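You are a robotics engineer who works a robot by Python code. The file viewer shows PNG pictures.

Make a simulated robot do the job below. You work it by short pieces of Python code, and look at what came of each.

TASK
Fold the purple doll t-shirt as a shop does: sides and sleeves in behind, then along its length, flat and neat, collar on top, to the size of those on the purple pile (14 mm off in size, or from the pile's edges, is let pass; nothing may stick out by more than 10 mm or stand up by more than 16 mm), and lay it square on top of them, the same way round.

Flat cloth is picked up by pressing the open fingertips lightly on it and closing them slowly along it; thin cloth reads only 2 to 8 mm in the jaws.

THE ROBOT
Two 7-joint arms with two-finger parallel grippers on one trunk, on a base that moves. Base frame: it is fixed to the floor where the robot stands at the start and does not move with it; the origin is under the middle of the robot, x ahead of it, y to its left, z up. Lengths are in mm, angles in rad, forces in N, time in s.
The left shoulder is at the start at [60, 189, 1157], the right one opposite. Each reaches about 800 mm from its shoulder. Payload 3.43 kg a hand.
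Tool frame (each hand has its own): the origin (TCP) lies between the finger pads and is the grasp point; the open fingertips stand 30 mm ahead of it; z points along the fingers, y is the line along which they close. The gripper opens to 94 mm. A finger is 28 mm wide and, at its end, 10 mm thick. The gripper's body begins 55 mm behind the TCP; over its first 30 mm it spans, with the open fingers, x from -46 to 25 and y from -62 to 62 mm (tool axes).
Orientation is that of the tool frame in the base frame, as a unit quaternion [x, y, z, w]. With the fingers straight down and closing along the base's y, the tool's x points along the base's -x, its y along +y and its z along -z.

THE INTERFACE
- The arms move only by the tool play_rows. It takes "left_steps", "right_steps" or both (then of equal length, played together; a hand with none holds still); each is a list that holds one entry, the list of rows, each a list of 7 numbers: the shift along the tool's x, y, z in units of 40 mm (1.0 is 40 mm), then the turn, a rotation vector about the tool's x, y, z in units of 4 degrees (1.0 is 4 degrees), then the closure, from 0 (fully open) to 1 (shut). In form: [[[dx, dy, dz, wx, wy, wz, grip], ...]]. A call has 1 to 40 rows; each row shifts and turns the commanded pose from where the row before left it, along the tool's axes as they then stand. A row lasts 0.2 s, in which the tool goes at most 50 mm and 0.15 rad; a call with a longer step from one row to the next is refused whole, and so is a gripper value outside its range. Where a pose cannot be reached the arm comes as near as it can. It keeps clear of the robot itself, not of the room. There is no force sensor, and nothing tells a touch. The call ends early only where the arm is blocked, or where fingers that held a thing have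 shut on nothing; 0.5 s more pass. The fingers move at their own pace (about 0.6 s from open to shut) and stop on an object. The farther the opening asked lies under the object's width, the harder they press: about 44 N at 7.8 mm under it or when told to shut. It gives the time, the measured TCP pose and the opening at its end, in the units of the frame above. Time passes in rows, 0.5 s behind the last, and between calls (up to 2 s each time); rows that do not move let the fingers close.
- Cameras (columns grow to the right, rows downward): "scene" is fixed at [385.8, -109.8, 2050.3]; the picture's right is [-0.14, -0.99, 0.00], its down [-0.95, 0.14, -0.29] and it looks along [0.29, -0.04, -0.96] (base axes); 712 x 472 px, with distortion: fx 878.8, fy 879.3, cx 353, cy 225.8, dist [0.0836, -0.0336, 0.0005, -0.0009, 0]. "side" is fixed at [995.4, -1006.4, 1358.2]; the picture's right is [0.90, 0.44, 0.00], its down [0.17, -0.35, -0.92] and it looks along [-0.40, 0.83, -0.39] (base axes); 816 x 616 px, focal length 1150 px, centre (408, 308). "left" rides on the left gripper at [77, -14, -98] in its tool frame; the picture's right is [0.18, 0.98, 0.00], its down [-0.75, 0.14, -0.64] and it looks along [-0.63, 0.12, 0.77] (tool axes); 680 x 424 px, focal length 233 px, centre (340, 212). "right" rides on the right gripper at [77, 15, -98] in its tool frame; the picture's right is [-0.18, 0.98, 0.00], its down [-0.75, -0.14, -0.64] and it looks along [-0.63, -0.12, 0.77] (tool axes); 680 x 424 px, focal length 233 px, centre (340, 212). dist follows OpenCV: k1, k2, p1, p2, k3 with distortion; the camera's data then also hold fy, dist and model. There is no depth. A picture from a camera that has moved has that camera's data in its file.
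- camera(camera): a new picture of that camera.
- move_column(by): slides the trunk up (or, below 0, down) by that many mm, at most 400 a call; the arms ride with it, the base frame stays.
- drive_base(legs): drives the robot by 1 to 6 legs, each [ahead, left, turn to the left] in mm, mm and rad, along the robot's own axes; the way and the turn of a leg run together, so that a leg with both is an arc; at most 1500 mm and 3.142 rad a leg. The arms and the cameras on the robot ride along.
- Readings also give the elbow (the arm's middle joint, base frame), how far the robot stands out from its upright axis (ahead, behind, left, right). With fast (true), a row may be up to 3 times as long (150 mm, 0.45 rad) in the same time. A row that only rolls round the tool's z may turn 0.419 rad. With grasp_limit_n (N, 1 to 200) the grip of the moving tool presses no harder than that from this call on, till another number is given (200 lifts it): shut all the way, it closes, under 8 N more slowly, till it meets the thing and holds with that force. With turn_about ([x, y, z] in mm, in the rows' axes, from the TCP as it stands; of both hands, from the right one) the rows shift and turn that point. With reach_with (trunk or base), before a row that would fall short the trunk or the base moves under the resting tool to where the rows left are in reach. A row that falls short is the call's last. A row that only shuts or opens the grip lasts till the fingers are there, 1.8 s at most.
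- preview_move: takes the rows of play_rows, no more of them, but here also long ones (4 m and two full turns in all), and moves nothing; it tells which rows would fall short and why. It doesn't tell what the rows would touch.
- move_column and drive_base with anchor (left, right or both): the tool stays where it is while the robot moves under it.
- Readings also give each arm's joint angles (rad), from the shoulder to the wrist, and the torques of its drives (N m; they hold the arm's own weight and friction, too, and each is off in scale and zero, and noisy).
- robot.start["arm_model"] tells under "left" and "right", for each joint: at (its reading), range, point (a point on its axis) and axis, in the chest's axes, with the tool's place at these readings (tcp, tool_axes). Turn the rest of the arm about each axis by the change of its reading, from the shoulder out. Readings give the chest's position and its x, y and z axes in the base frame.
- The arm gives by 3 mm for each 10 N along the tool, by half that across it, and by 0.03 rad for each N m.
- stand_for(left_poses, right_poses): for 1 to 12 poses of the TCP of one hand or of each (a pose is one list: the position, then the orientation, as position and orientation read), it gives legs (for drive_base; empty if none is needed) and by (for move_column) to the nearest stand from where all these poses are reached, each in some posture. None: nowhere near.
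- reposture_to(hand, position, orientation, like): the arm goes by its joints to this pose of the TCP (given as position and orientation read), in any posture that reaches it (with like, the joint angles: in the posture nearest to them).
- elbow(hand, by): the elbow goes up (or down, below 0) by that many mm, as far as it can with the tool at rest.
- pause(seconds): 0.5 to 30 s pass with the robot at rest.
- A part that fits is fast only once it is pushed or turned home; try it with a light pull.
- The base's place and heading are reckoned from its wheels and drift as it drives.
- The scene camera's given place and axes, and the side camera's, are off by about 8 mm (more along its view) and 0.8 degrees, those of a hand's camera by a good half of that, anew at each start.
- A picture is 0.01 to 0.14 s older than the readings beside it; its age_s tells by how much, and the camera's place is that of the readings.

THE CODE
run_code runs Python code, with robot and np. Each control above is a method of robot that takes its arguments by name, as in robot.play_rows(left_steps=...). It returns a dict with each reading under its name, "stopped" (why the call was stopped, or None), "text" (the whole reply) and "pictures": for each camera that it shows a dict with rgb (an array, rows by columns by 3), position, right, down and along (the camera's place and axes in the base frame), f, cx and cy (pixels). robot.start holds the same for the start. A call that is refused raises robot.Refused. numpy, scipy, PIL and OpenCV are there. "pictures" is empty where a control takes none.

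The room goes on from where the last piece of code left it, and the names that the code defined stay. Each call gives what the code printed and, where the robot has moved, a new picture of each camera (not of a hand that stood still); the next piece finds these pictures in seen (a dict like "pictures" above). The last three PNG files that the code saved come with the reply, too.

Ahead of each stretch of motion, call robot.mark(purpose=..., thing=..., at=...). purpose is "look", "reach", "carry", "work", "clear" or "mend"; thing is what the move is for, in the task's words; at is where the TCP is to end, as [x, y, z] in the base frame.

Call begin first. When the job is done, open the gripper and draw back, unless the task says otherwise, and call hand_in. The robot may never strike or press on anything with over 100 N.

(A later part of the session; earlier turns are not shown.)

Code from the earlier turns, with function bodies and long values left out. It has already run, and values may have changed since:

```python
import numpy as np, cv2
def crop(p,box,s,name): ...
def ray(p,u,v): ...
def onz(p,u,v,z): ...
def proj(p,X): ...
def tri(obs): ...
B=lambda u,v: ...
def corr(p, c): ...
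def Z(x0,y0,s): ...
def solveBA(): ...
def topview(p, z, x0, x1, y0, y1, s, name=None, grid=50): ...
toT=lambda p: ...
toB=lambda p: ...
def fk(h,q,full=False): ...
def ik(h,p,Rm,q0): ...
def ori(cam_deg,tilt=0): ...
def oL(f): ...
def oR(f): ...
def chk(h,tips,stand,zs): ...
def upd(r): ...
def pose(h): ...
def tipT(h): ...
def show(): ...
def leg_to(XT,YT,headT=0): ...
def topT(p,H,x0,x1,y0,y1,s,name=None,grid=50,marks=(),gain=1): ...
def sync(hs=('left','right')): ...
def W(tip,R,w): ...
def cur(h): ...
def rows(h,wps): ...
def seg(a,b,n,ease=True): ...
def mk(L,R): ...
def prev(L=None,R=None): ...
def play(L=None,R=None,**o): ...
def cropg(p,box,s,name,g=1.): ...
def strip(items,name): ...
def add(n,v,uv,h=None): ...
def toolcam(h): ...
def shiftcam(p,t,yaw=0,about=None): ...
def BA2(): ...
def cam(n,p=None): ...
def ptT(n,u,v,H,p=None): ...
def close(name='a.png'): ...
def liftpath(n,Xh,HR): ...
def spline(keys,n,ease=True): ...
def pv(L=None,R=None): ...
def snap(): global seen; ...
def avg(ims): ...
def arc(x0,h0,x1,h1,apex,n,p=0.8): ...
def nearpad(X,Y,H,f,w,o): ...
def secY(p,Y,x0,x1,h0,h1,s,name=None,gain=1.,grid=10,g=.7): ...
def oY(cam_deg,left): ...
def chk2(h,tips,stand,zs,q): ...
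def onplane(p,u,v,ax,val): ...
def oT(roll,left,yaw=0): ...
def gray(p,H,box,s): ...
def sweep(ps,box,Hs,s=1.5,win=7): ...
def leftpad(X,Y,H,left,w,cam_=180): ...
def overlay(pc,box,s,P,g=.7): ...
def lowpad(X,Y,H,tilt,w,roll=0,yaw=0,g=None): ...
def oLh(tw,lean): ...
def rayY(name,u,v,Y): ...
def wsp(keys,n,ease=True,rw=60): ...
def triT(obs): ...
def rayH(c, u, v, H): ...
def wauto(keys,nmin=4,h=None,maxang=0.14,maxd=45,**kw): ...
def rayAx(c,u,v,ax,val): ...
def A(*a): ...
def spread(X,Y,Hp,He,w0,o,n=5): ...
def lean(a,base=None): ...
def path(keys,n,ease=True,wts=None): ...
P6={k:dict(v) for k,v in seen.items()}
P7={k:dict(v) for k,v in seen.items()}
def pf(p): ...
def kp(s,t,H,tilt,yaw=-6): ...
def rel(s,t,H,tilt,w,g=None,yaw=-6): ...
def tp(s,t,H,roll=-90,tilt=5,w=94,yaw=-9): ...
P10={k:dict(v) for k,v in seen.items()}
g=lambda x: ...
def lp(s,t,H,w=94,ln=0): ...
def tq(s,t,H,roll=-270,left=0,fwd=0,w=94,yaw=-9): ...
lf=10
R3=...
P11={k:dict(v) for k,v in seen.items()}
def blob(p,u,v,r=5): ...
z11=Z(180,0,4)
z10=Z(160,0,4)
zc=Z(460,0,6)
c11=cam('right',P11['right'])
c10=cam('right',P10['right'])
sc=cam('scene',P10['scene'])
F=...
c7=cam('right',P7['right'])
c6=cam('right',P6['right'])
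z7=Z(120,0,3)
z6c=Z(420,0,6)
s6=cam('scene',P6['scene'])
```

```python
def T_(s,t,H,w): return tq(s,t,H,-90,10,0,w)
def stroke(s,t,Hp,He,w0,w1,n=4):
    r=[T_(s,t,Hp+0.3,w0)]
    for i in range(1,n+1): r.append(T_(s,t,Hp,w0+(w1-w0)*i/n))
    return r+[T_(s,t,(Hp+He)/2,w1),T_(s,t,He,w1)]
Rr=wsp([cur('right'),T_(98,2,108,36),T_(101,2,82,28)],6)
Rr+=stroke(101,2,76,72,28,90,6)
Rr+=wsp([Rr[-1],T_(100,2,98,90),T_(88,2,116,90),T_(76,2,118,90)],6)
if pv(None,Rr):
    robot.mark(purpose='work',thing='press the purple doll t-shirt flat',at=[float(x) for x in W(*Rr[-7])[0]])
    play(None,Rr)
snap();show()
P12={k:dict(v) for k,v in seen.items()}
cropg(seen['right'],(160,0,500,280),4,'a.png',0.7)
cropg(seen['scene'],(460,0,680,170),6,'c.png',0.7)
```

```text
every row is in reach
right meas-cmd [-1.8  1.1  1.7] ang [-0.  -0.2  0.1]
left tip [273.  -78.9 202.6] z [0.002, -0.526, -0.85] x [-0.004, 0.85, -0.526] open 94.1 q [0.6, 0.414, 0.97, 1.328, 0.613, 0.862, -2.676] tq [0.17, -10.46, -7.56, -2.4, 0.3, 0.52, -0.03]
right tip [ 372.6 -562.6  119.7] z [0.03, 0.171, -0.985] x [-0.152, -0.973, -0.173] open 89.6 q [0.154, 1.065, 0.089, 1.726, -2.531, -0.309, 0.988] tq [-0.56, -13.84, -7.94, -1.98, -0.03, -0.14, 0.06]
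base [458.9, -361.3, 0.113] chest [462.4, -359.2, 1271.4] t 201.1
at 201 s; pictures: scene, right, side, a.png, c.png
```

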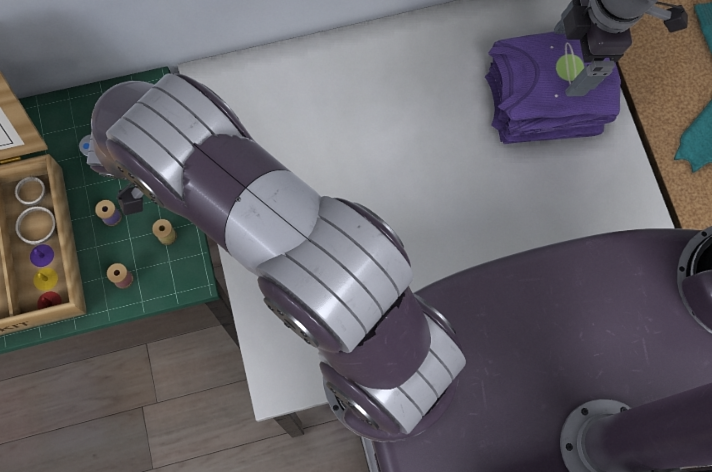

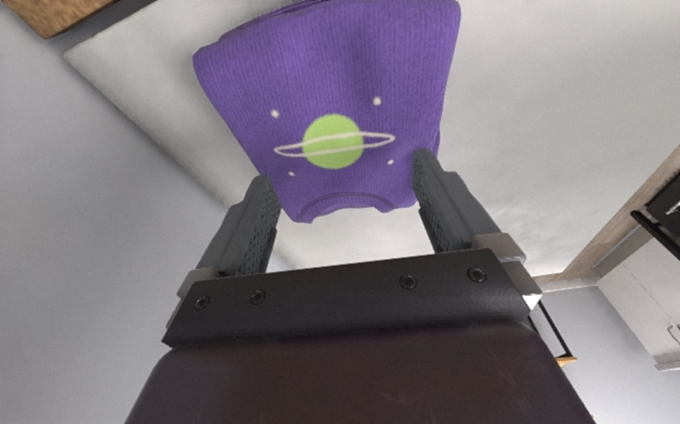

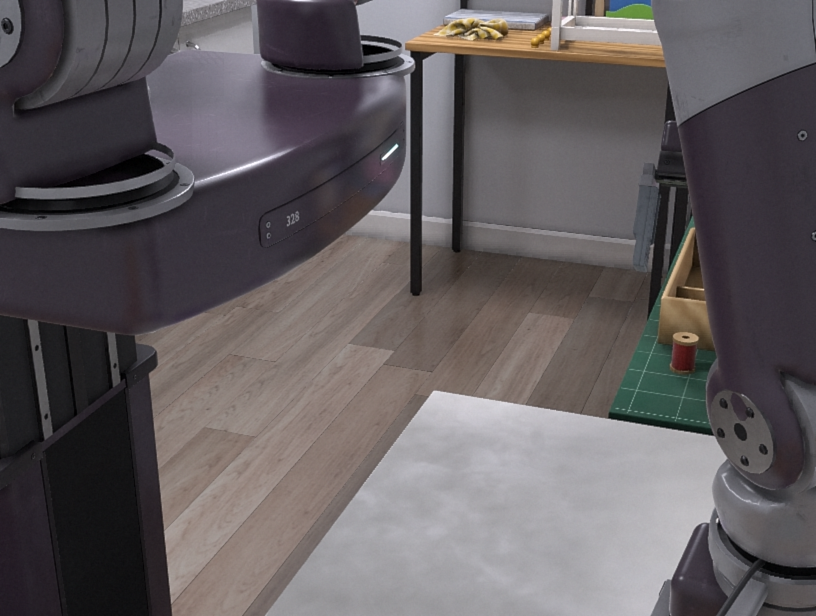

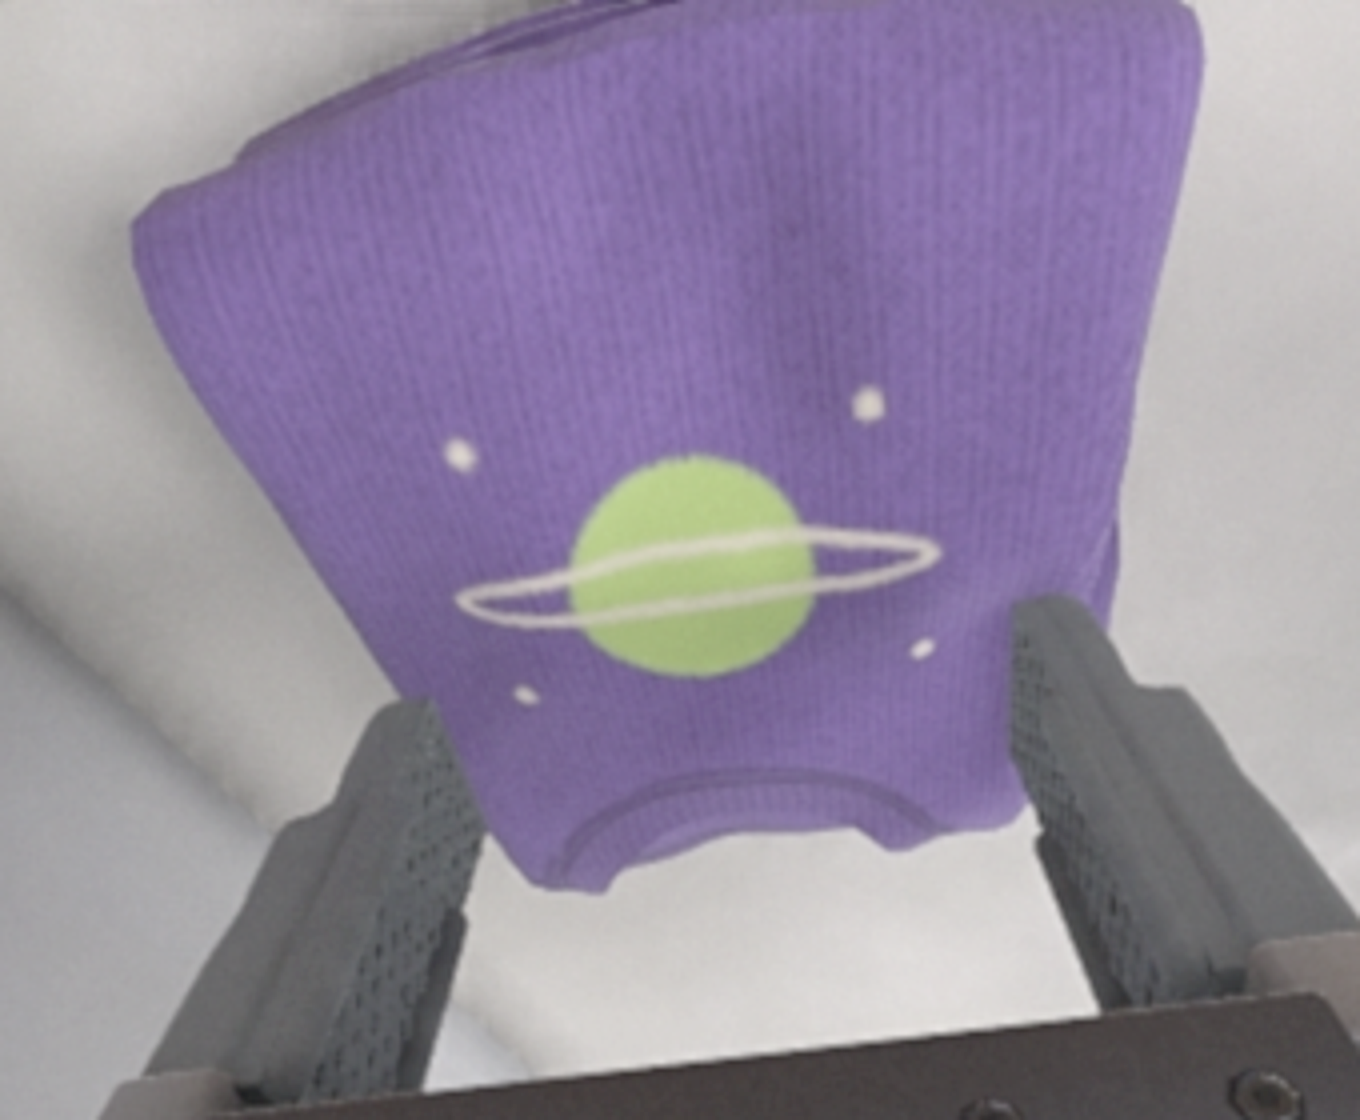

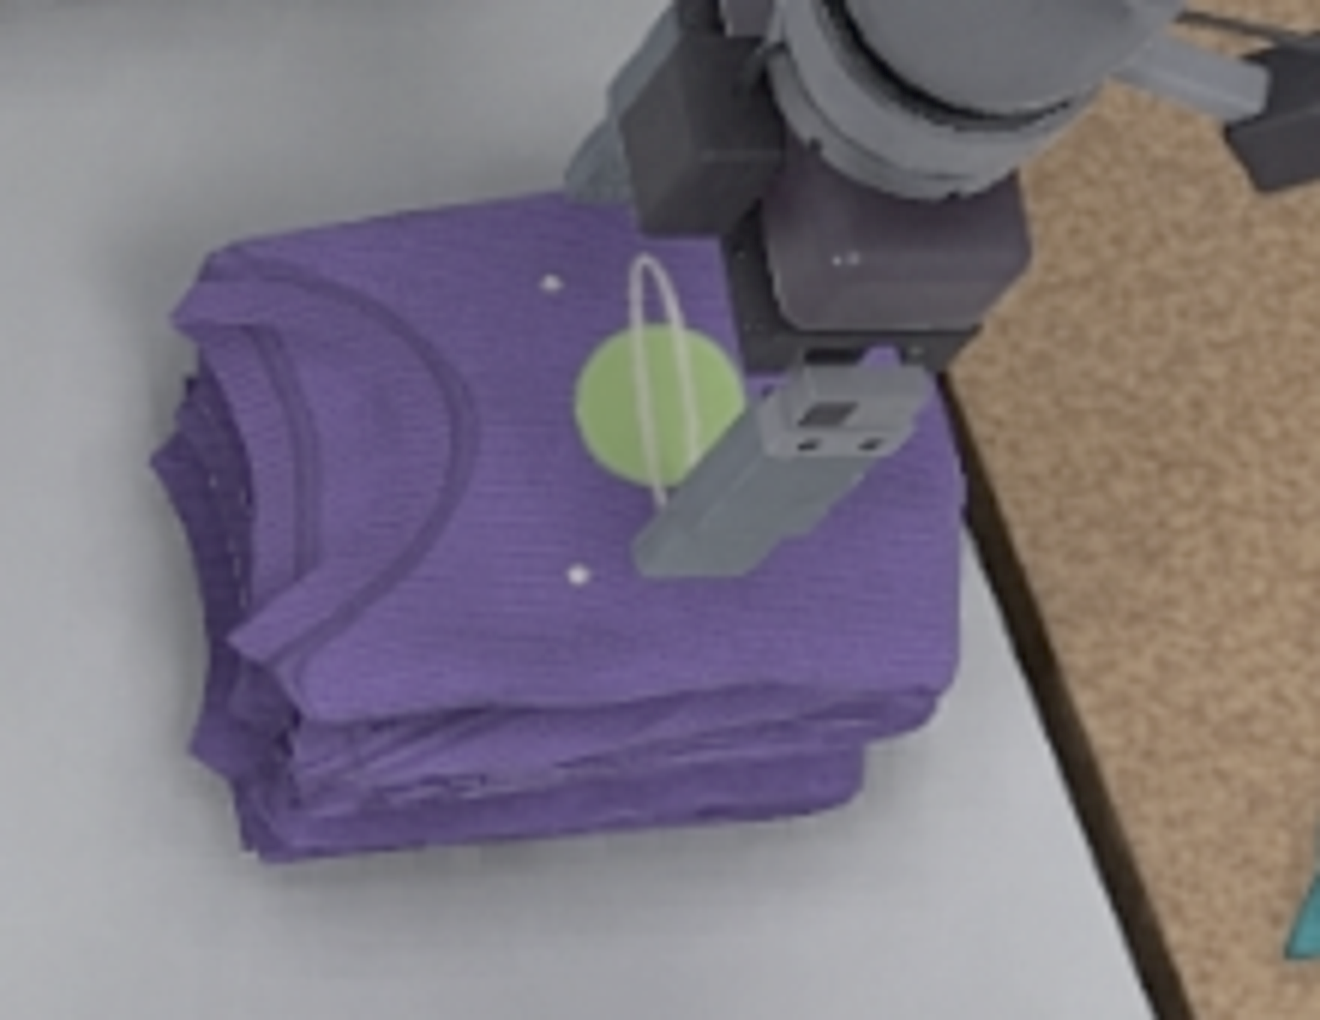

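```python
z12=Z(160,0,4); c12=cam('right',P12['right']); sc=cam('scene',P12['scene'])
for k,(a,c) in {'Nc':((922,648),(578,574)),'Fc':((526,695),(551,283))}.items():
    print(k,pf(triT([(c12,*blob(P12['right'],*z12(*a),5)),(sc,*blob(P12['scene'],*zc(*c),3))])))
for k,a,c in [('planet',(693,572),(660,404)),('ringF',(460,601),(645,257)),('neck',(760,775),(470,415)),('tipF',(603,892),(172,320)),('tipN',(895,850),(230,640)),('shN',(1015,822),(315,720)),('shF',(535,885),(215,252)),('foldN',(1190,12),(950,685))]:
    t=triT([(c12,*z12(*a)),(sc,*zc(*c))]); print(k,pf(t),t[1])
print('Nf,Ff by rays',[pf(rayH(c12,*blob(P12['right'],*z12(*a),6),H)).tolist() for a in ((868,403),(459,455)) for H in (85,90)])
print('outline')
for a in [(133,230),(165,190),(240,160),(400,95),(560,50),(680,5),(1190,12),(1203,60),(1135,380),(1118,540),(1108,630),(200,400),(400,695),(480,830)]:
    print(a,[pf(rayH(c12,*z12(*a),H)).tolist() for H in (65,75,85)])
cropg(seen['left'],(290,150,420,250),9,'b.png',0.55)
cropg(seen['scene'],(480,80,630,150),9,'c.png',0.6)
```

```text
Nc [ 96.5 -35.1  84.8]
Fc [90.7 44.1 86.9]
planet [69.4  6.5 87.8] [0.4, 0.4]
ringF [66.5 48.  88. ] [0.6, 0.6]
neck [117.9   3.4  93.7] [2.4, 2.4]
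tipF [181.5  54.3  66.3] [0.6, 0.6]
tipN [180.2 -32.2  65. ] [3.1, 3.1]
shN [164.6 -61.1  74.5] [2.1, 2.1]
shF [168.9  69.9  70.7] [0.7, 0.7]
foldN [  8.4 -70.8  77. ] [0.0, 0.0]
Nf,Ff by rays [[46.7, -26.8, 85.0], [44.4, -26.2, 90.0], [42.3, 39.3, 85.0], [40.1, 37.7, 90.0]]
outline
(133, 230) [[8.1, 81.4, 65.0], [6.2, 75.9, 75.0], [4.3, 70.5, 85.0]]
(165, 190) [[4.3, 73.5, 65.0], [2.7, 68.5, 75.0], [1.0, 63.5, 85.0]]
(240, 160) [[2.9, 60.5, 65.0], [1.3, 56.3, 75.0], [-0.3, 52.1, 85.0]]
(400, 95) [[0.0, 34.3, 65.0], [-1.4, 31.6, 75.0], [-2.8, 29.0, 85.0]]
(560, 50) [[-0.7, 10.6, 65.0], [-2.1, 9.4, 75.0], [-3.4, 8.1, 85.0]]
(680, 5) [[-2.3, -6.7, 65.0], [-3.6, -6.9, 75.0], [-4.9, -7.1, 85.0]]
(1190, 12) [[10.8, -75.4, 65.0], [8.7, -71.6, 75.0], [6.7, -67.7, 85.0]]
(1203, 60) [[16.5, -78.3, 65.0], [14.1, -74.3, 75.0], [11.7, -70.3, 85.0]]
(1135, 380) [[60.8, -75.9, 65.0], [55.7, -72.0, 75.0], [50.7, -68.2, 85.0]]
(1118, 540) [[93.2, -77.7, 65.0], [86.3, -73.7, 75.0], [79.3, -69.7, 85.0]]
(1108, 630) [[116.1, -78.8, 65.0], [107.8, -74.7, 75.0], [99.4, -70.7, 85.0]]
(200, 400) [[33.4, 86.5, 65.0], [30.0, 80.7, 75.0], [26.6, 75.0, 85.0]]
(400, 695) [[102.4, 81.1, 65.0], [94.9, 75.7, 75.0], [87.4, 70.2, 85.0]]
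(480, 830) [[150.3, 80.3, 65.0], [140.0, 74.9, 75.0], [129.6, 69.5, 85.0]]
at 201 s; pictures: b.png, c.png
```

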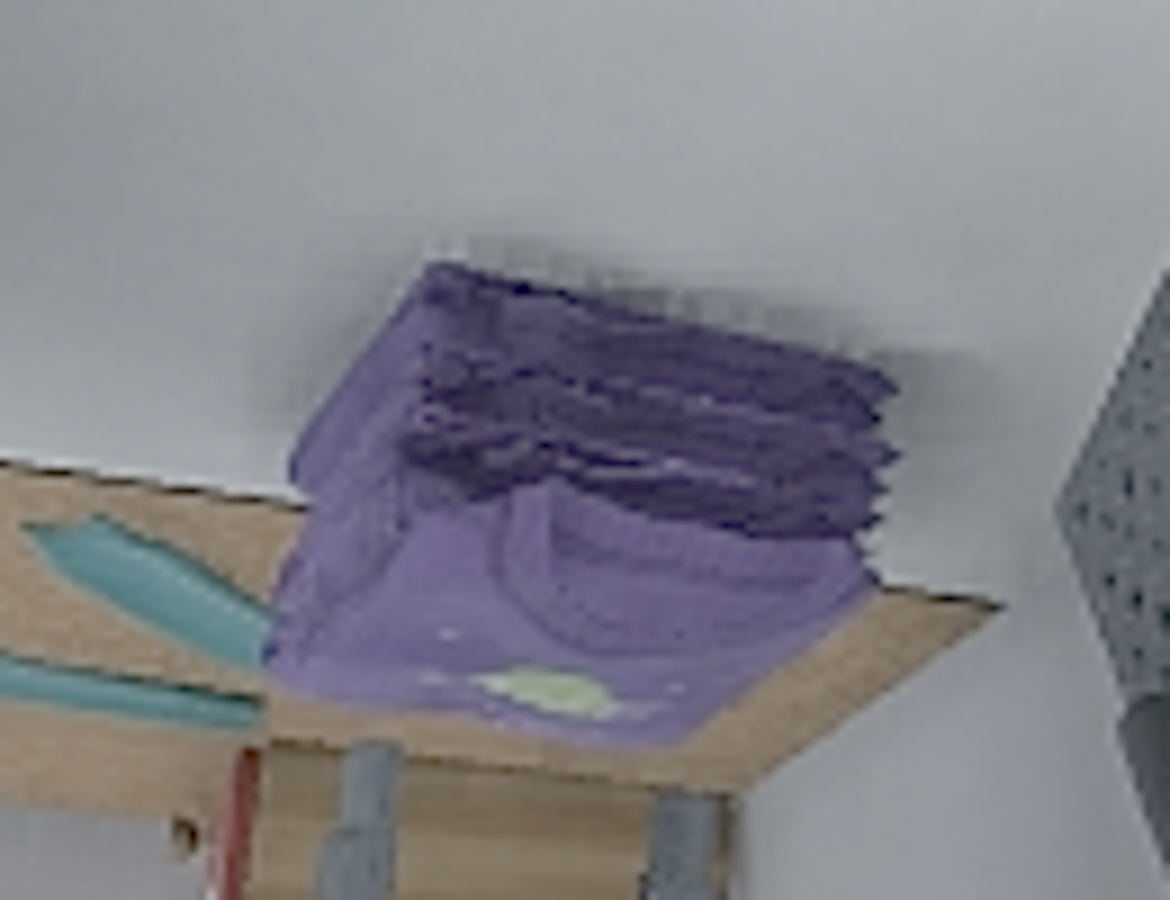

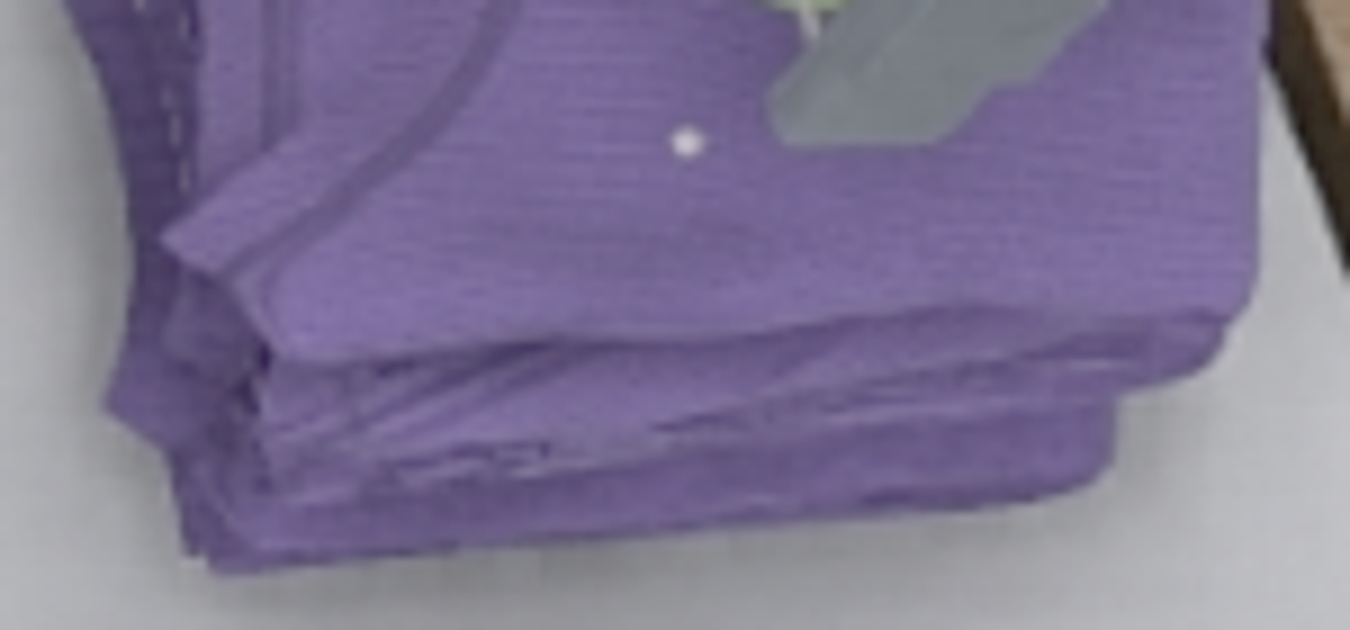

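```python
def stroke2(s,tf,Hp,He,w0,w1,n=5):
    # far finger stays at tf, near finger moves
    ws=[w0]+[w0+(w1-w0)*i/n for i in range(1,n+1)]+[w1,w1]
    gs=[w0]+ws[:-1]; Hs=[Hp+0.3]+[Hp]*n+[(Hp+He)/2,He]
    return [(lambda k:(k[0],k[1],g))(T_(s,tf-w/2,H,w)) for w,g,H in zip(ws,gs,Hs)]
Rr=wsp([cur('right'),T_(67,19,106,48),T_(64,22,84,42)],5)
Rr+=stroke2(64,43,77,72,42,94)
Rr+=wsp([Rr[-1],T_(63,-4,98,94),T_(45,9,110,70),T_(27,21,102,45),T_(25,22,86,42)],9)
Rr+=stroke2(25,43,79,74,42,94)
Rr+=wsp([Rr[-1],T_(26,-4,100,94),T_(50,-1,120,90),T_(78,2,120,84)],6)
print(len(Rr))
if pv(None,Rr):
    robot.mark(purpose='work',thing='press the purple doll t-shirt flat',at=[float(x) for x in W(*Rr[-7])[0]])
    play(None,Rr)
snap();show()
P13={k:dict(v) for k,v in seen.items()}
cropg(seen['right'],(160,0,500,280),4,'a.png',0.7)
cropg(seen['scene'],(460,0,680,170),6,'c.png',0.7)
```

```text
36
every row is in reach
right meas-cmd [-2.3  1.   2.8] ang [-0.2 -0.2  0.1]
left tip [272.8 -79.  202.6] z [0.002, -0.526, -0.85] x [-0.004, 0.85, -0.526] open 94.1 q [0.6, 0.414, 0.97, 1.328, 0.613, 0.862, -2.676] tq [0.02, -10.39, -7.51, -2.39, 0.22, 0.51, 0.02]
right tip [ 372.5 -560.9  122.7] z [0.029, 0.168, -0.985] x [-0.152, -0.974, -0.171] open 84.0 q [0.147, 1.051, 0.098, 1.726, -2.543, -0.309, 1.005] tq [-0.37, -14.17, -7.75, -2.23, 0.08, -0.24, -0.01]
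base [458.9, -361.3, 0.113] chest [462.4, -359.4, 1271.4] t 208.9
at 209 s; pictures: scene, right, side, a.png, c.png
```

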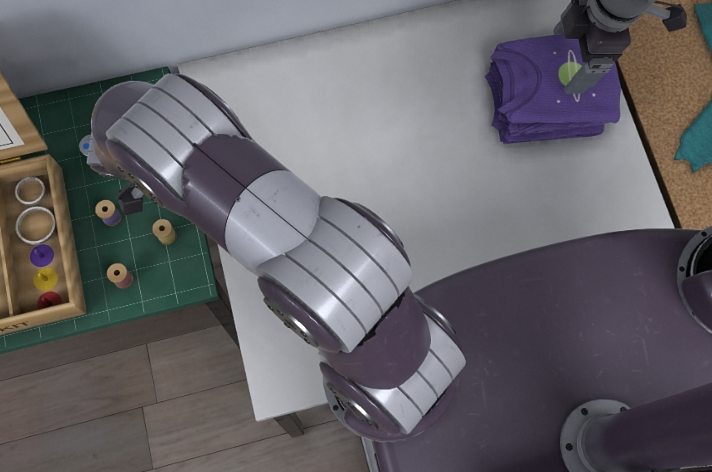

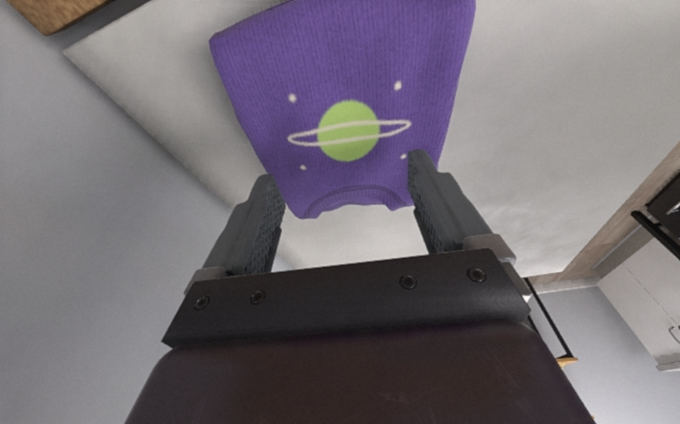

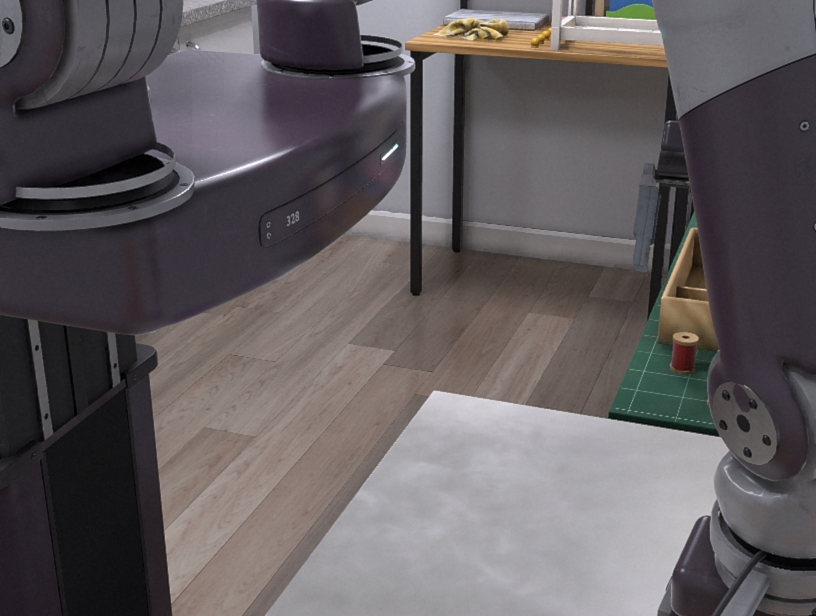

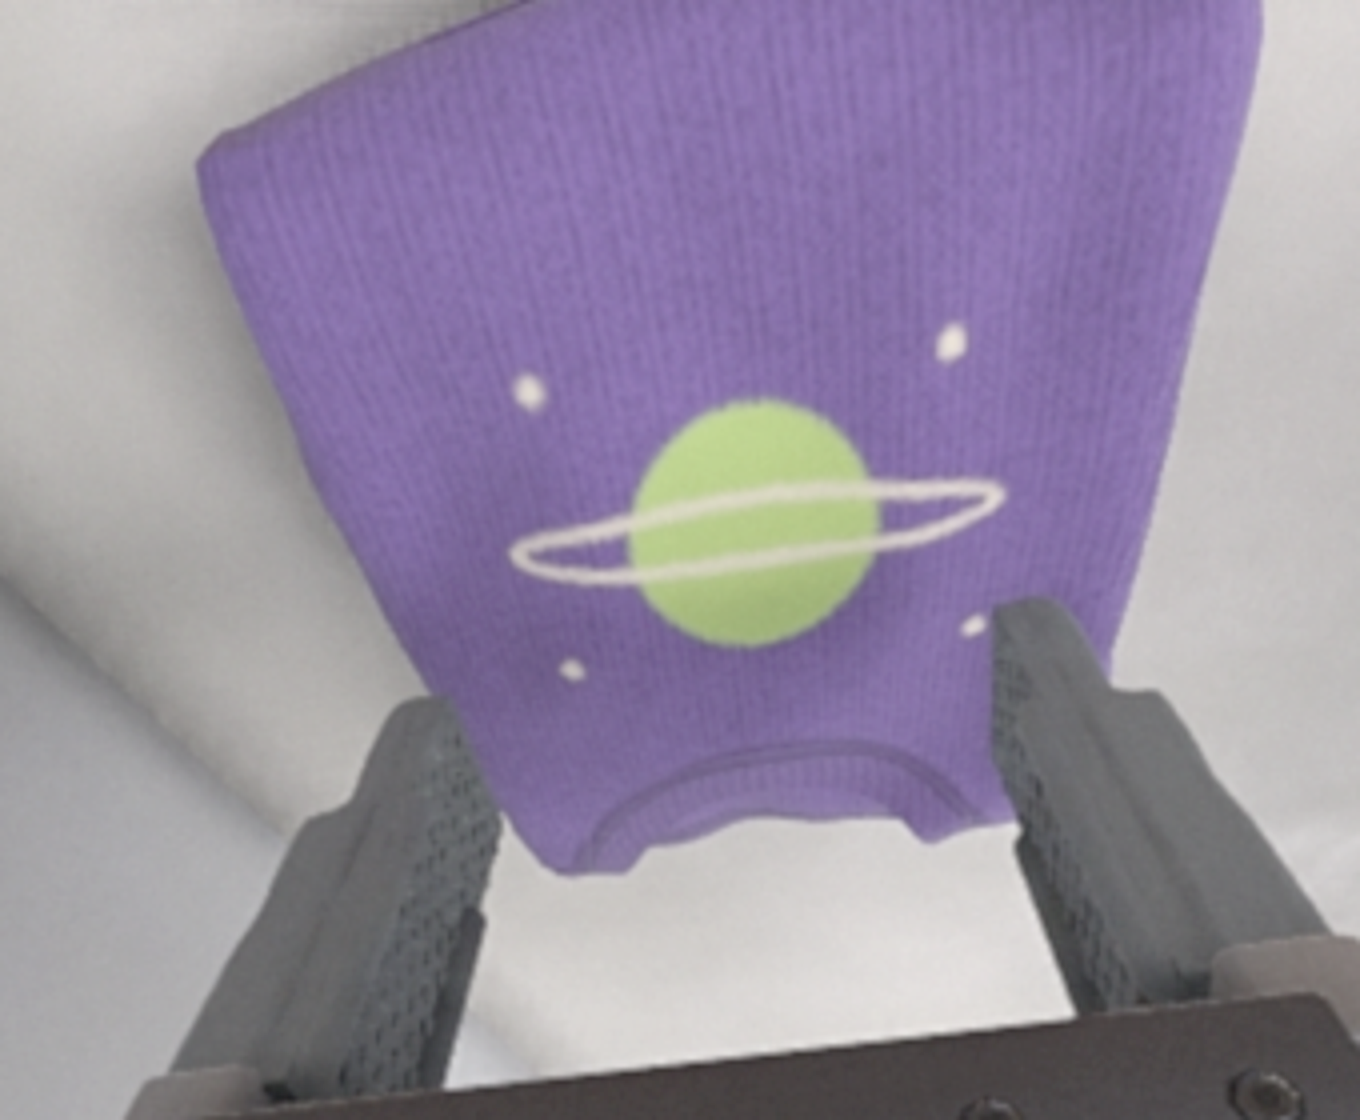

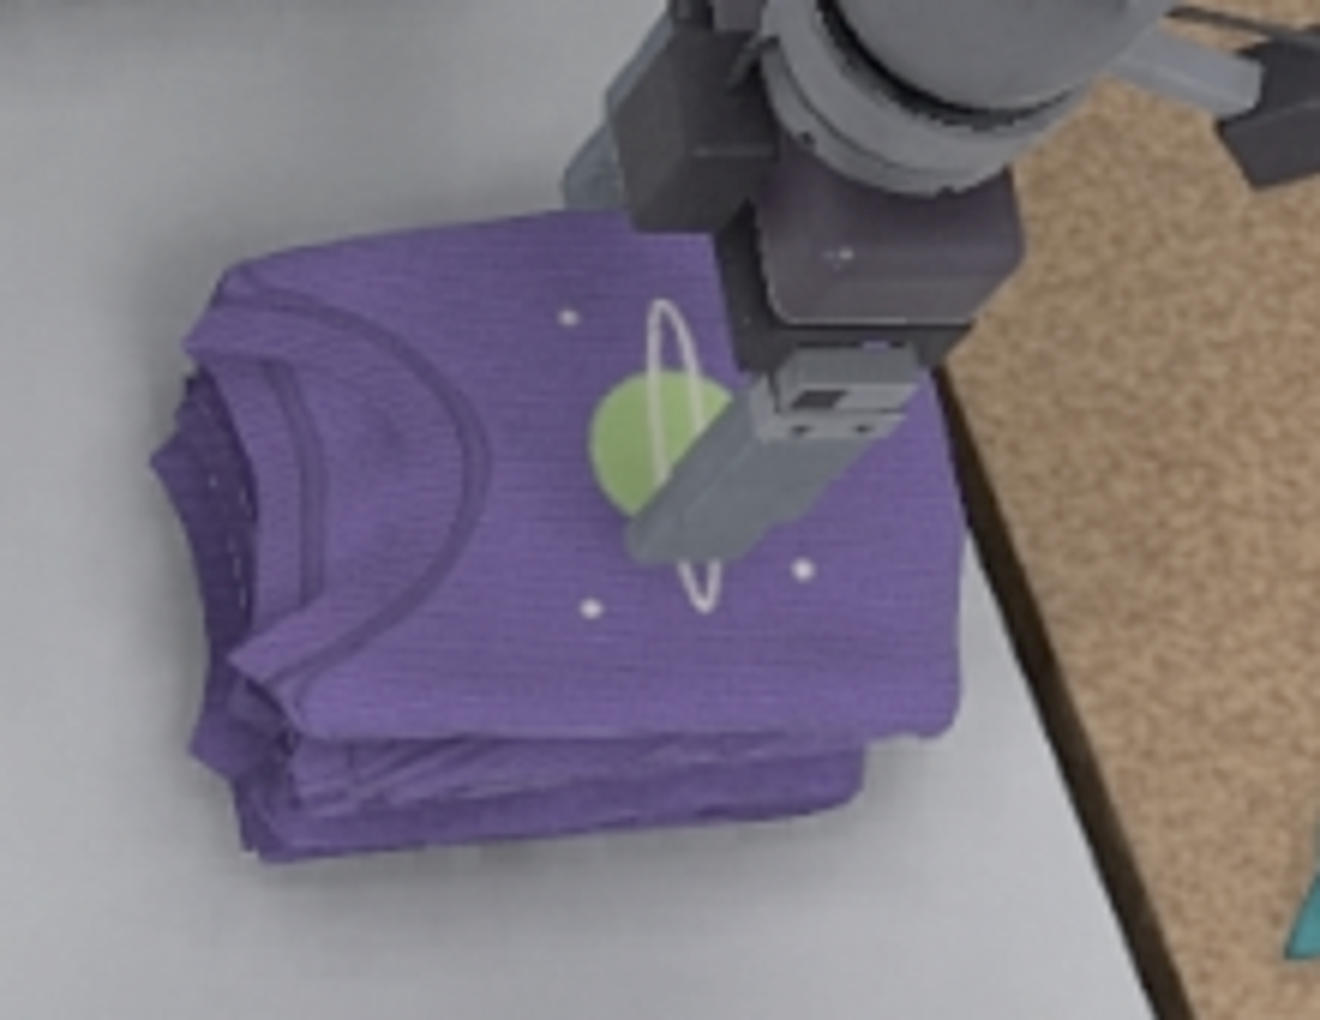

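```python
c13=cam('right',P13['right']); sc=cam('scene',P13['scene'])
for k,(a,c) in {'Nc':((973,626),(591,608)),'Fc':((571,669),(569,317)),'Nf':((951,342),(803,569))}.items():
    print(k,pf(triT([(c13,*blob(P13['right'],*z12(*a),5)),(sc,*blob(P13['scene'],*zc(*c),3))])))
for k,a,c in [('planet',(755,520),(675,448)),('ringF',(513,555),(662,301)),('ringN',(1002,494),(705,610)),('neck',(800,748),(480,455)),('tipF',(625,873),(186,347)),('tipN',(932,842),(230,658)),('shF',(562,875),(230,270))]:
    t=triT([(c13,*z12(*a)),(sc,*zc(*c))]); print(k,pf(t),t[1])
print('Ff by rays',[pf(rayH(c13,*blob(P13['right'],*z12(*a),6),H)).tolist() for a in ((529,392),) for H in (85,90)])
print('outline')
for a in [(198,170),(225,132),(380,60),(520,2),(1262,30),(1215,230),(1165,450),(1112,670),(250,320),(305,470),(430,690),(500,815)]:
    print(a,[pf(rayH(c13,*z12(*a),H)).tolist() for H in (65,75,85)])
for nm,a,Hs in [('foldN',(945,735),(65,75)),('hemN',(305,808),(55,62)),('hem mid',(560,780),(58,65)),('shN',(315,738),(70,78)),('far',(440,228),(70,80)),('far2',(600,210),(70,80)),('nose',(963,540),(68,76))]:
    print(nm,[pf(rayH(sc,*zc(*a),H)).tolist() for H in Hs])
cropg(seen['left'],(290,150,420,250),9,'b.png',0.55)
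cropg(seen['scene'],(480,80,630,150),9,'c.png',0.6)
```

```text
Nc [ 95.3 -45.2  86.8]
Fc [88.6 33.  89.1]
Nf [ 42.  -40.3  86.4]
planet [66.7 -5.4 85.5] [1.0, 1.0]
ringF [63.8 36.6 86.2] [0.8, 0.8]
ringN [ 68.  -49.   87.6] [0.4, 0.4]
neck [116.8  -6.6  92.7] [1.8, 1.8]
tipF [179.1  46.5  66.2] [0.8, 0.8]
tipN [181.1 -40.7  68.4] [1.1, 1.1]
shF [166.9  61.4  74.6] [0.1, 0.1]
Ff by rays [[37.8, 25.6, 85.0], [35.8, 24.4, 90.0]]
outline
(198, 170) [[5.2, 68.4, 65.0], [3.6, 63.7, 75.0], [2.1, 59.1, 85.0]]
(225, 132) [[1.7, 61.8, 65.0], [0.3, 57.6, 75.0], [-1.0, 53.3, 85.0]]
(380, 60) [[-1.9, 35.9, 65.0], [-3.1, 33.2, 75.0], [-4.2, 30.5, 85.0]]
(520, 2) [[-4.3, 14.6, 65.0], [-5.3, 13.1, 75.0], [-6.3, 11.6, 85.0]]
(1262, 30) [[17.1, -87.3, 65.0], [14.8, -82.9, 75.0], [12.6, -78.4, 85.0]]
(1215, 230) [[41.8, -86.3, 65.0], [38.1, -81.9, 75.0], [34.4, -77.5, 85.0]]
(1165, 450) [[78.7, -85.0, 65.0], [72.9, -80.7, 75.0], [67.0, -76.4, 85.0]]
(1112, 670) [[132.1, -82.5, 65.0], [123.2, -78.3, 75.0], [114.2, -74.1, 85.0]]
(250, 320) [[25.7, 72.2, 65.0], [22.9, 67.3, 75.0], [20.2, 62.5, 85.0]]
(305, 470) [[51.5, 76.4, 65.0], [47.3, 71.3, 75.0], [43.0, 66.2, 85.0]]
(430, 690) [[106.1, 75.0, 65.0], [98.7, 70.0, 75.0], [91.2, 65.0, 85.0]]
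(500, 815) [[150.1, 74.2, 65.0], [140.1, 69.2, 75.0], [130.1, 64.2, 85.0]]
foldN [[4.5, -77.9, 65.0], [8.2, -82.1, 75.0]]
hemN [[164.4, -77.8, 55.0], [166.0, -80.7, 62.0]]
hem mid [[100.3, -77.7, 58.0], [102.3, -80.6, 65.0]]
shN [[162.6, -65.5, 70.0], [164.5, -68.9, 78.0]]
far [[109.0, 72.4, 70.0], [111.9, 67.0, 80.0]]
far2 [[67.2, 73.5, 70.0], [70.4, 68.1, 80.0]]
nose [[-9.0, -26.8, 68.0], [-5.9, -30.5, 76.0]]
at 209 s; pictures: b.png, c.png
```

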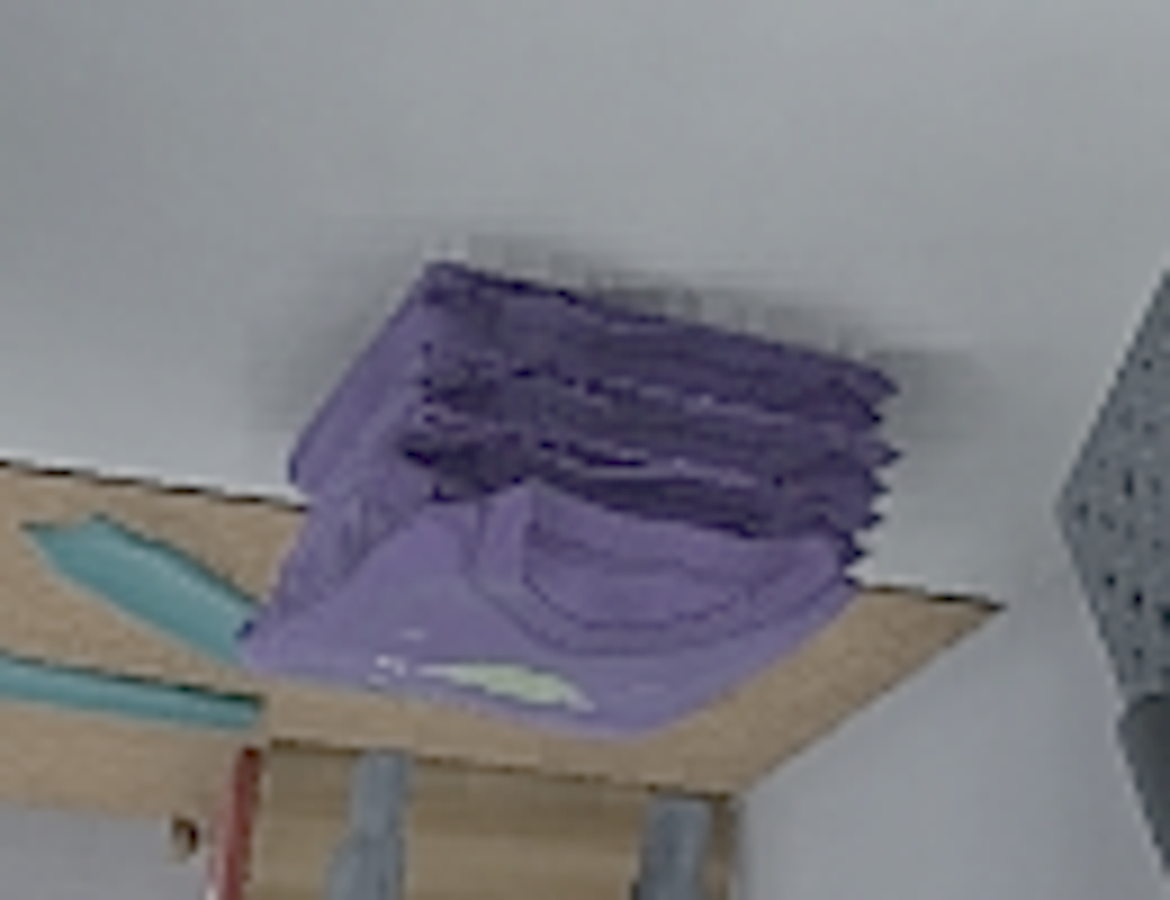

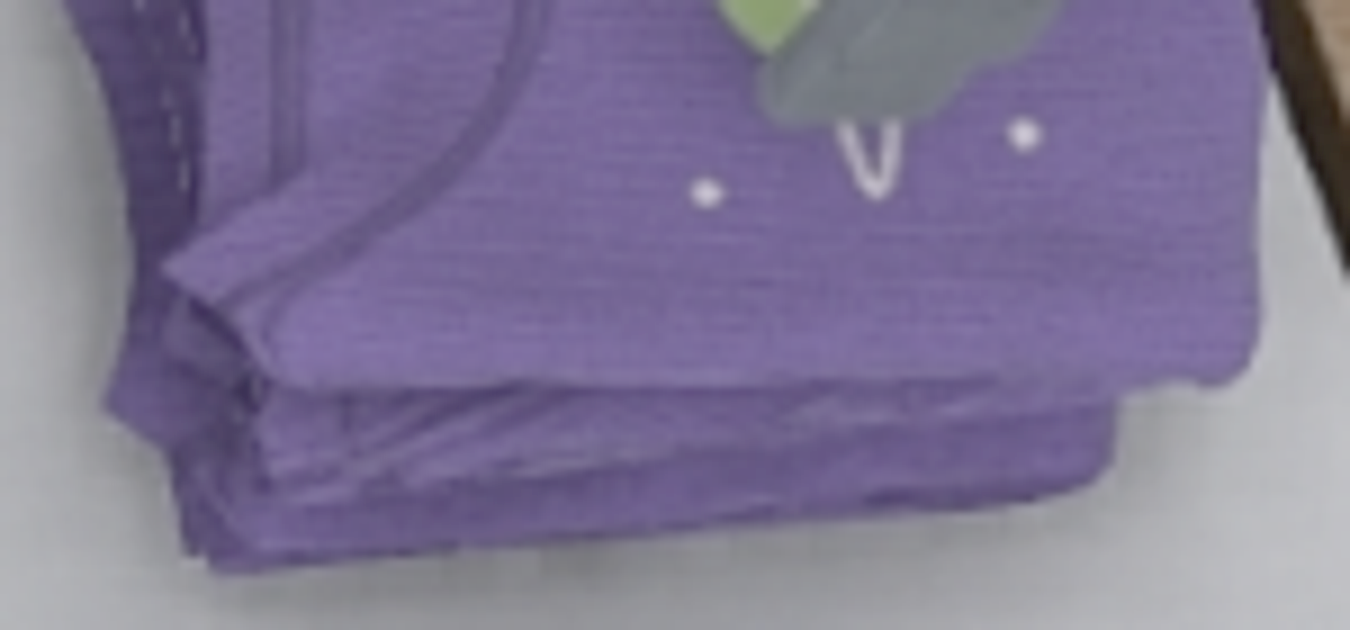

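```python
Rr=wsp([cur('right'),T_(52,-6,106,82),T_(46,-7,90,82),T_(46,-7,76,82)],7)
Rr+=[T_(46,-6,75.5,82),T_(46.3,-3.5,75.5,82),T_(46.6,-1,75.5,82),T_(47,1,75.5,82),T_(47,1,74,82)]
n1=len(Rr)
Rr+=wsp([Rr[-1],T_(48,1,100,82),T_(85,0,112,50),T_(117,0,102,20),T_(119,0,86,16),T_(119,0,69,16)],13)
n2=len(Rr)
if pv(None,Rr):
    robot.mark(purpose='mend',thing='square the purple doll t-shirt on the pile',at=[float(x) for x in W(*Rr[n1-1])[0]])
    play(None,Rr[:n1])
    robot.mark(purpose='work',thing='press the collar of the purple doll t-shirt flat',at=[float(x) for x in W(*Rr[-1])[0]])
    play(None,Rr[n1:])
snap();show()
cropg(seen['right'],(160,0,500,280),4,'a.png',0.7)
cropg(seen['left'],(290,150,420,250),9,'b.png',0.55)
cropg(seen['scene'],(460,0,680,170),6,'c.png',0.7)
```

```text
every row is in reach
right meas-cmd [-2.   1.5  2. ] ang [-0.2  0.   0. ]
right meas-cmd [-2.2  1.2  6.5] ang [-0.2  0.   0. ]
left tip [271.8 -78.9 202.7] z [0.004, -0.527, -0.85] x [-0.004, 0.85, -0.527] open 94.1 q [0.599, 0.415, 0.97, 1.326, 0.613, 0.862, -2.676] tq [-0.29, -9.81, -7.66, -2.72, 0.24, 0.54, 0.02]
right tip [ 376.9 -519.8   75.4] z [0.027, 0.168, -0.985] x [-0.153, -0.973, -0.171] open 15.7 q [0.045, 1.183, 0.124, 1.606, -2.442, -0.269, 1.005] tq [-0.78, -10.03, -5.62, -1.3, -0.13, 0.31, 0.05]
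base [458.9, -361.3, 0.113] chest [460.6, -358.8, 1272.1] t 214.5
at 215 s; pictures: scene, right, side, a.png, b.png, c.png
```

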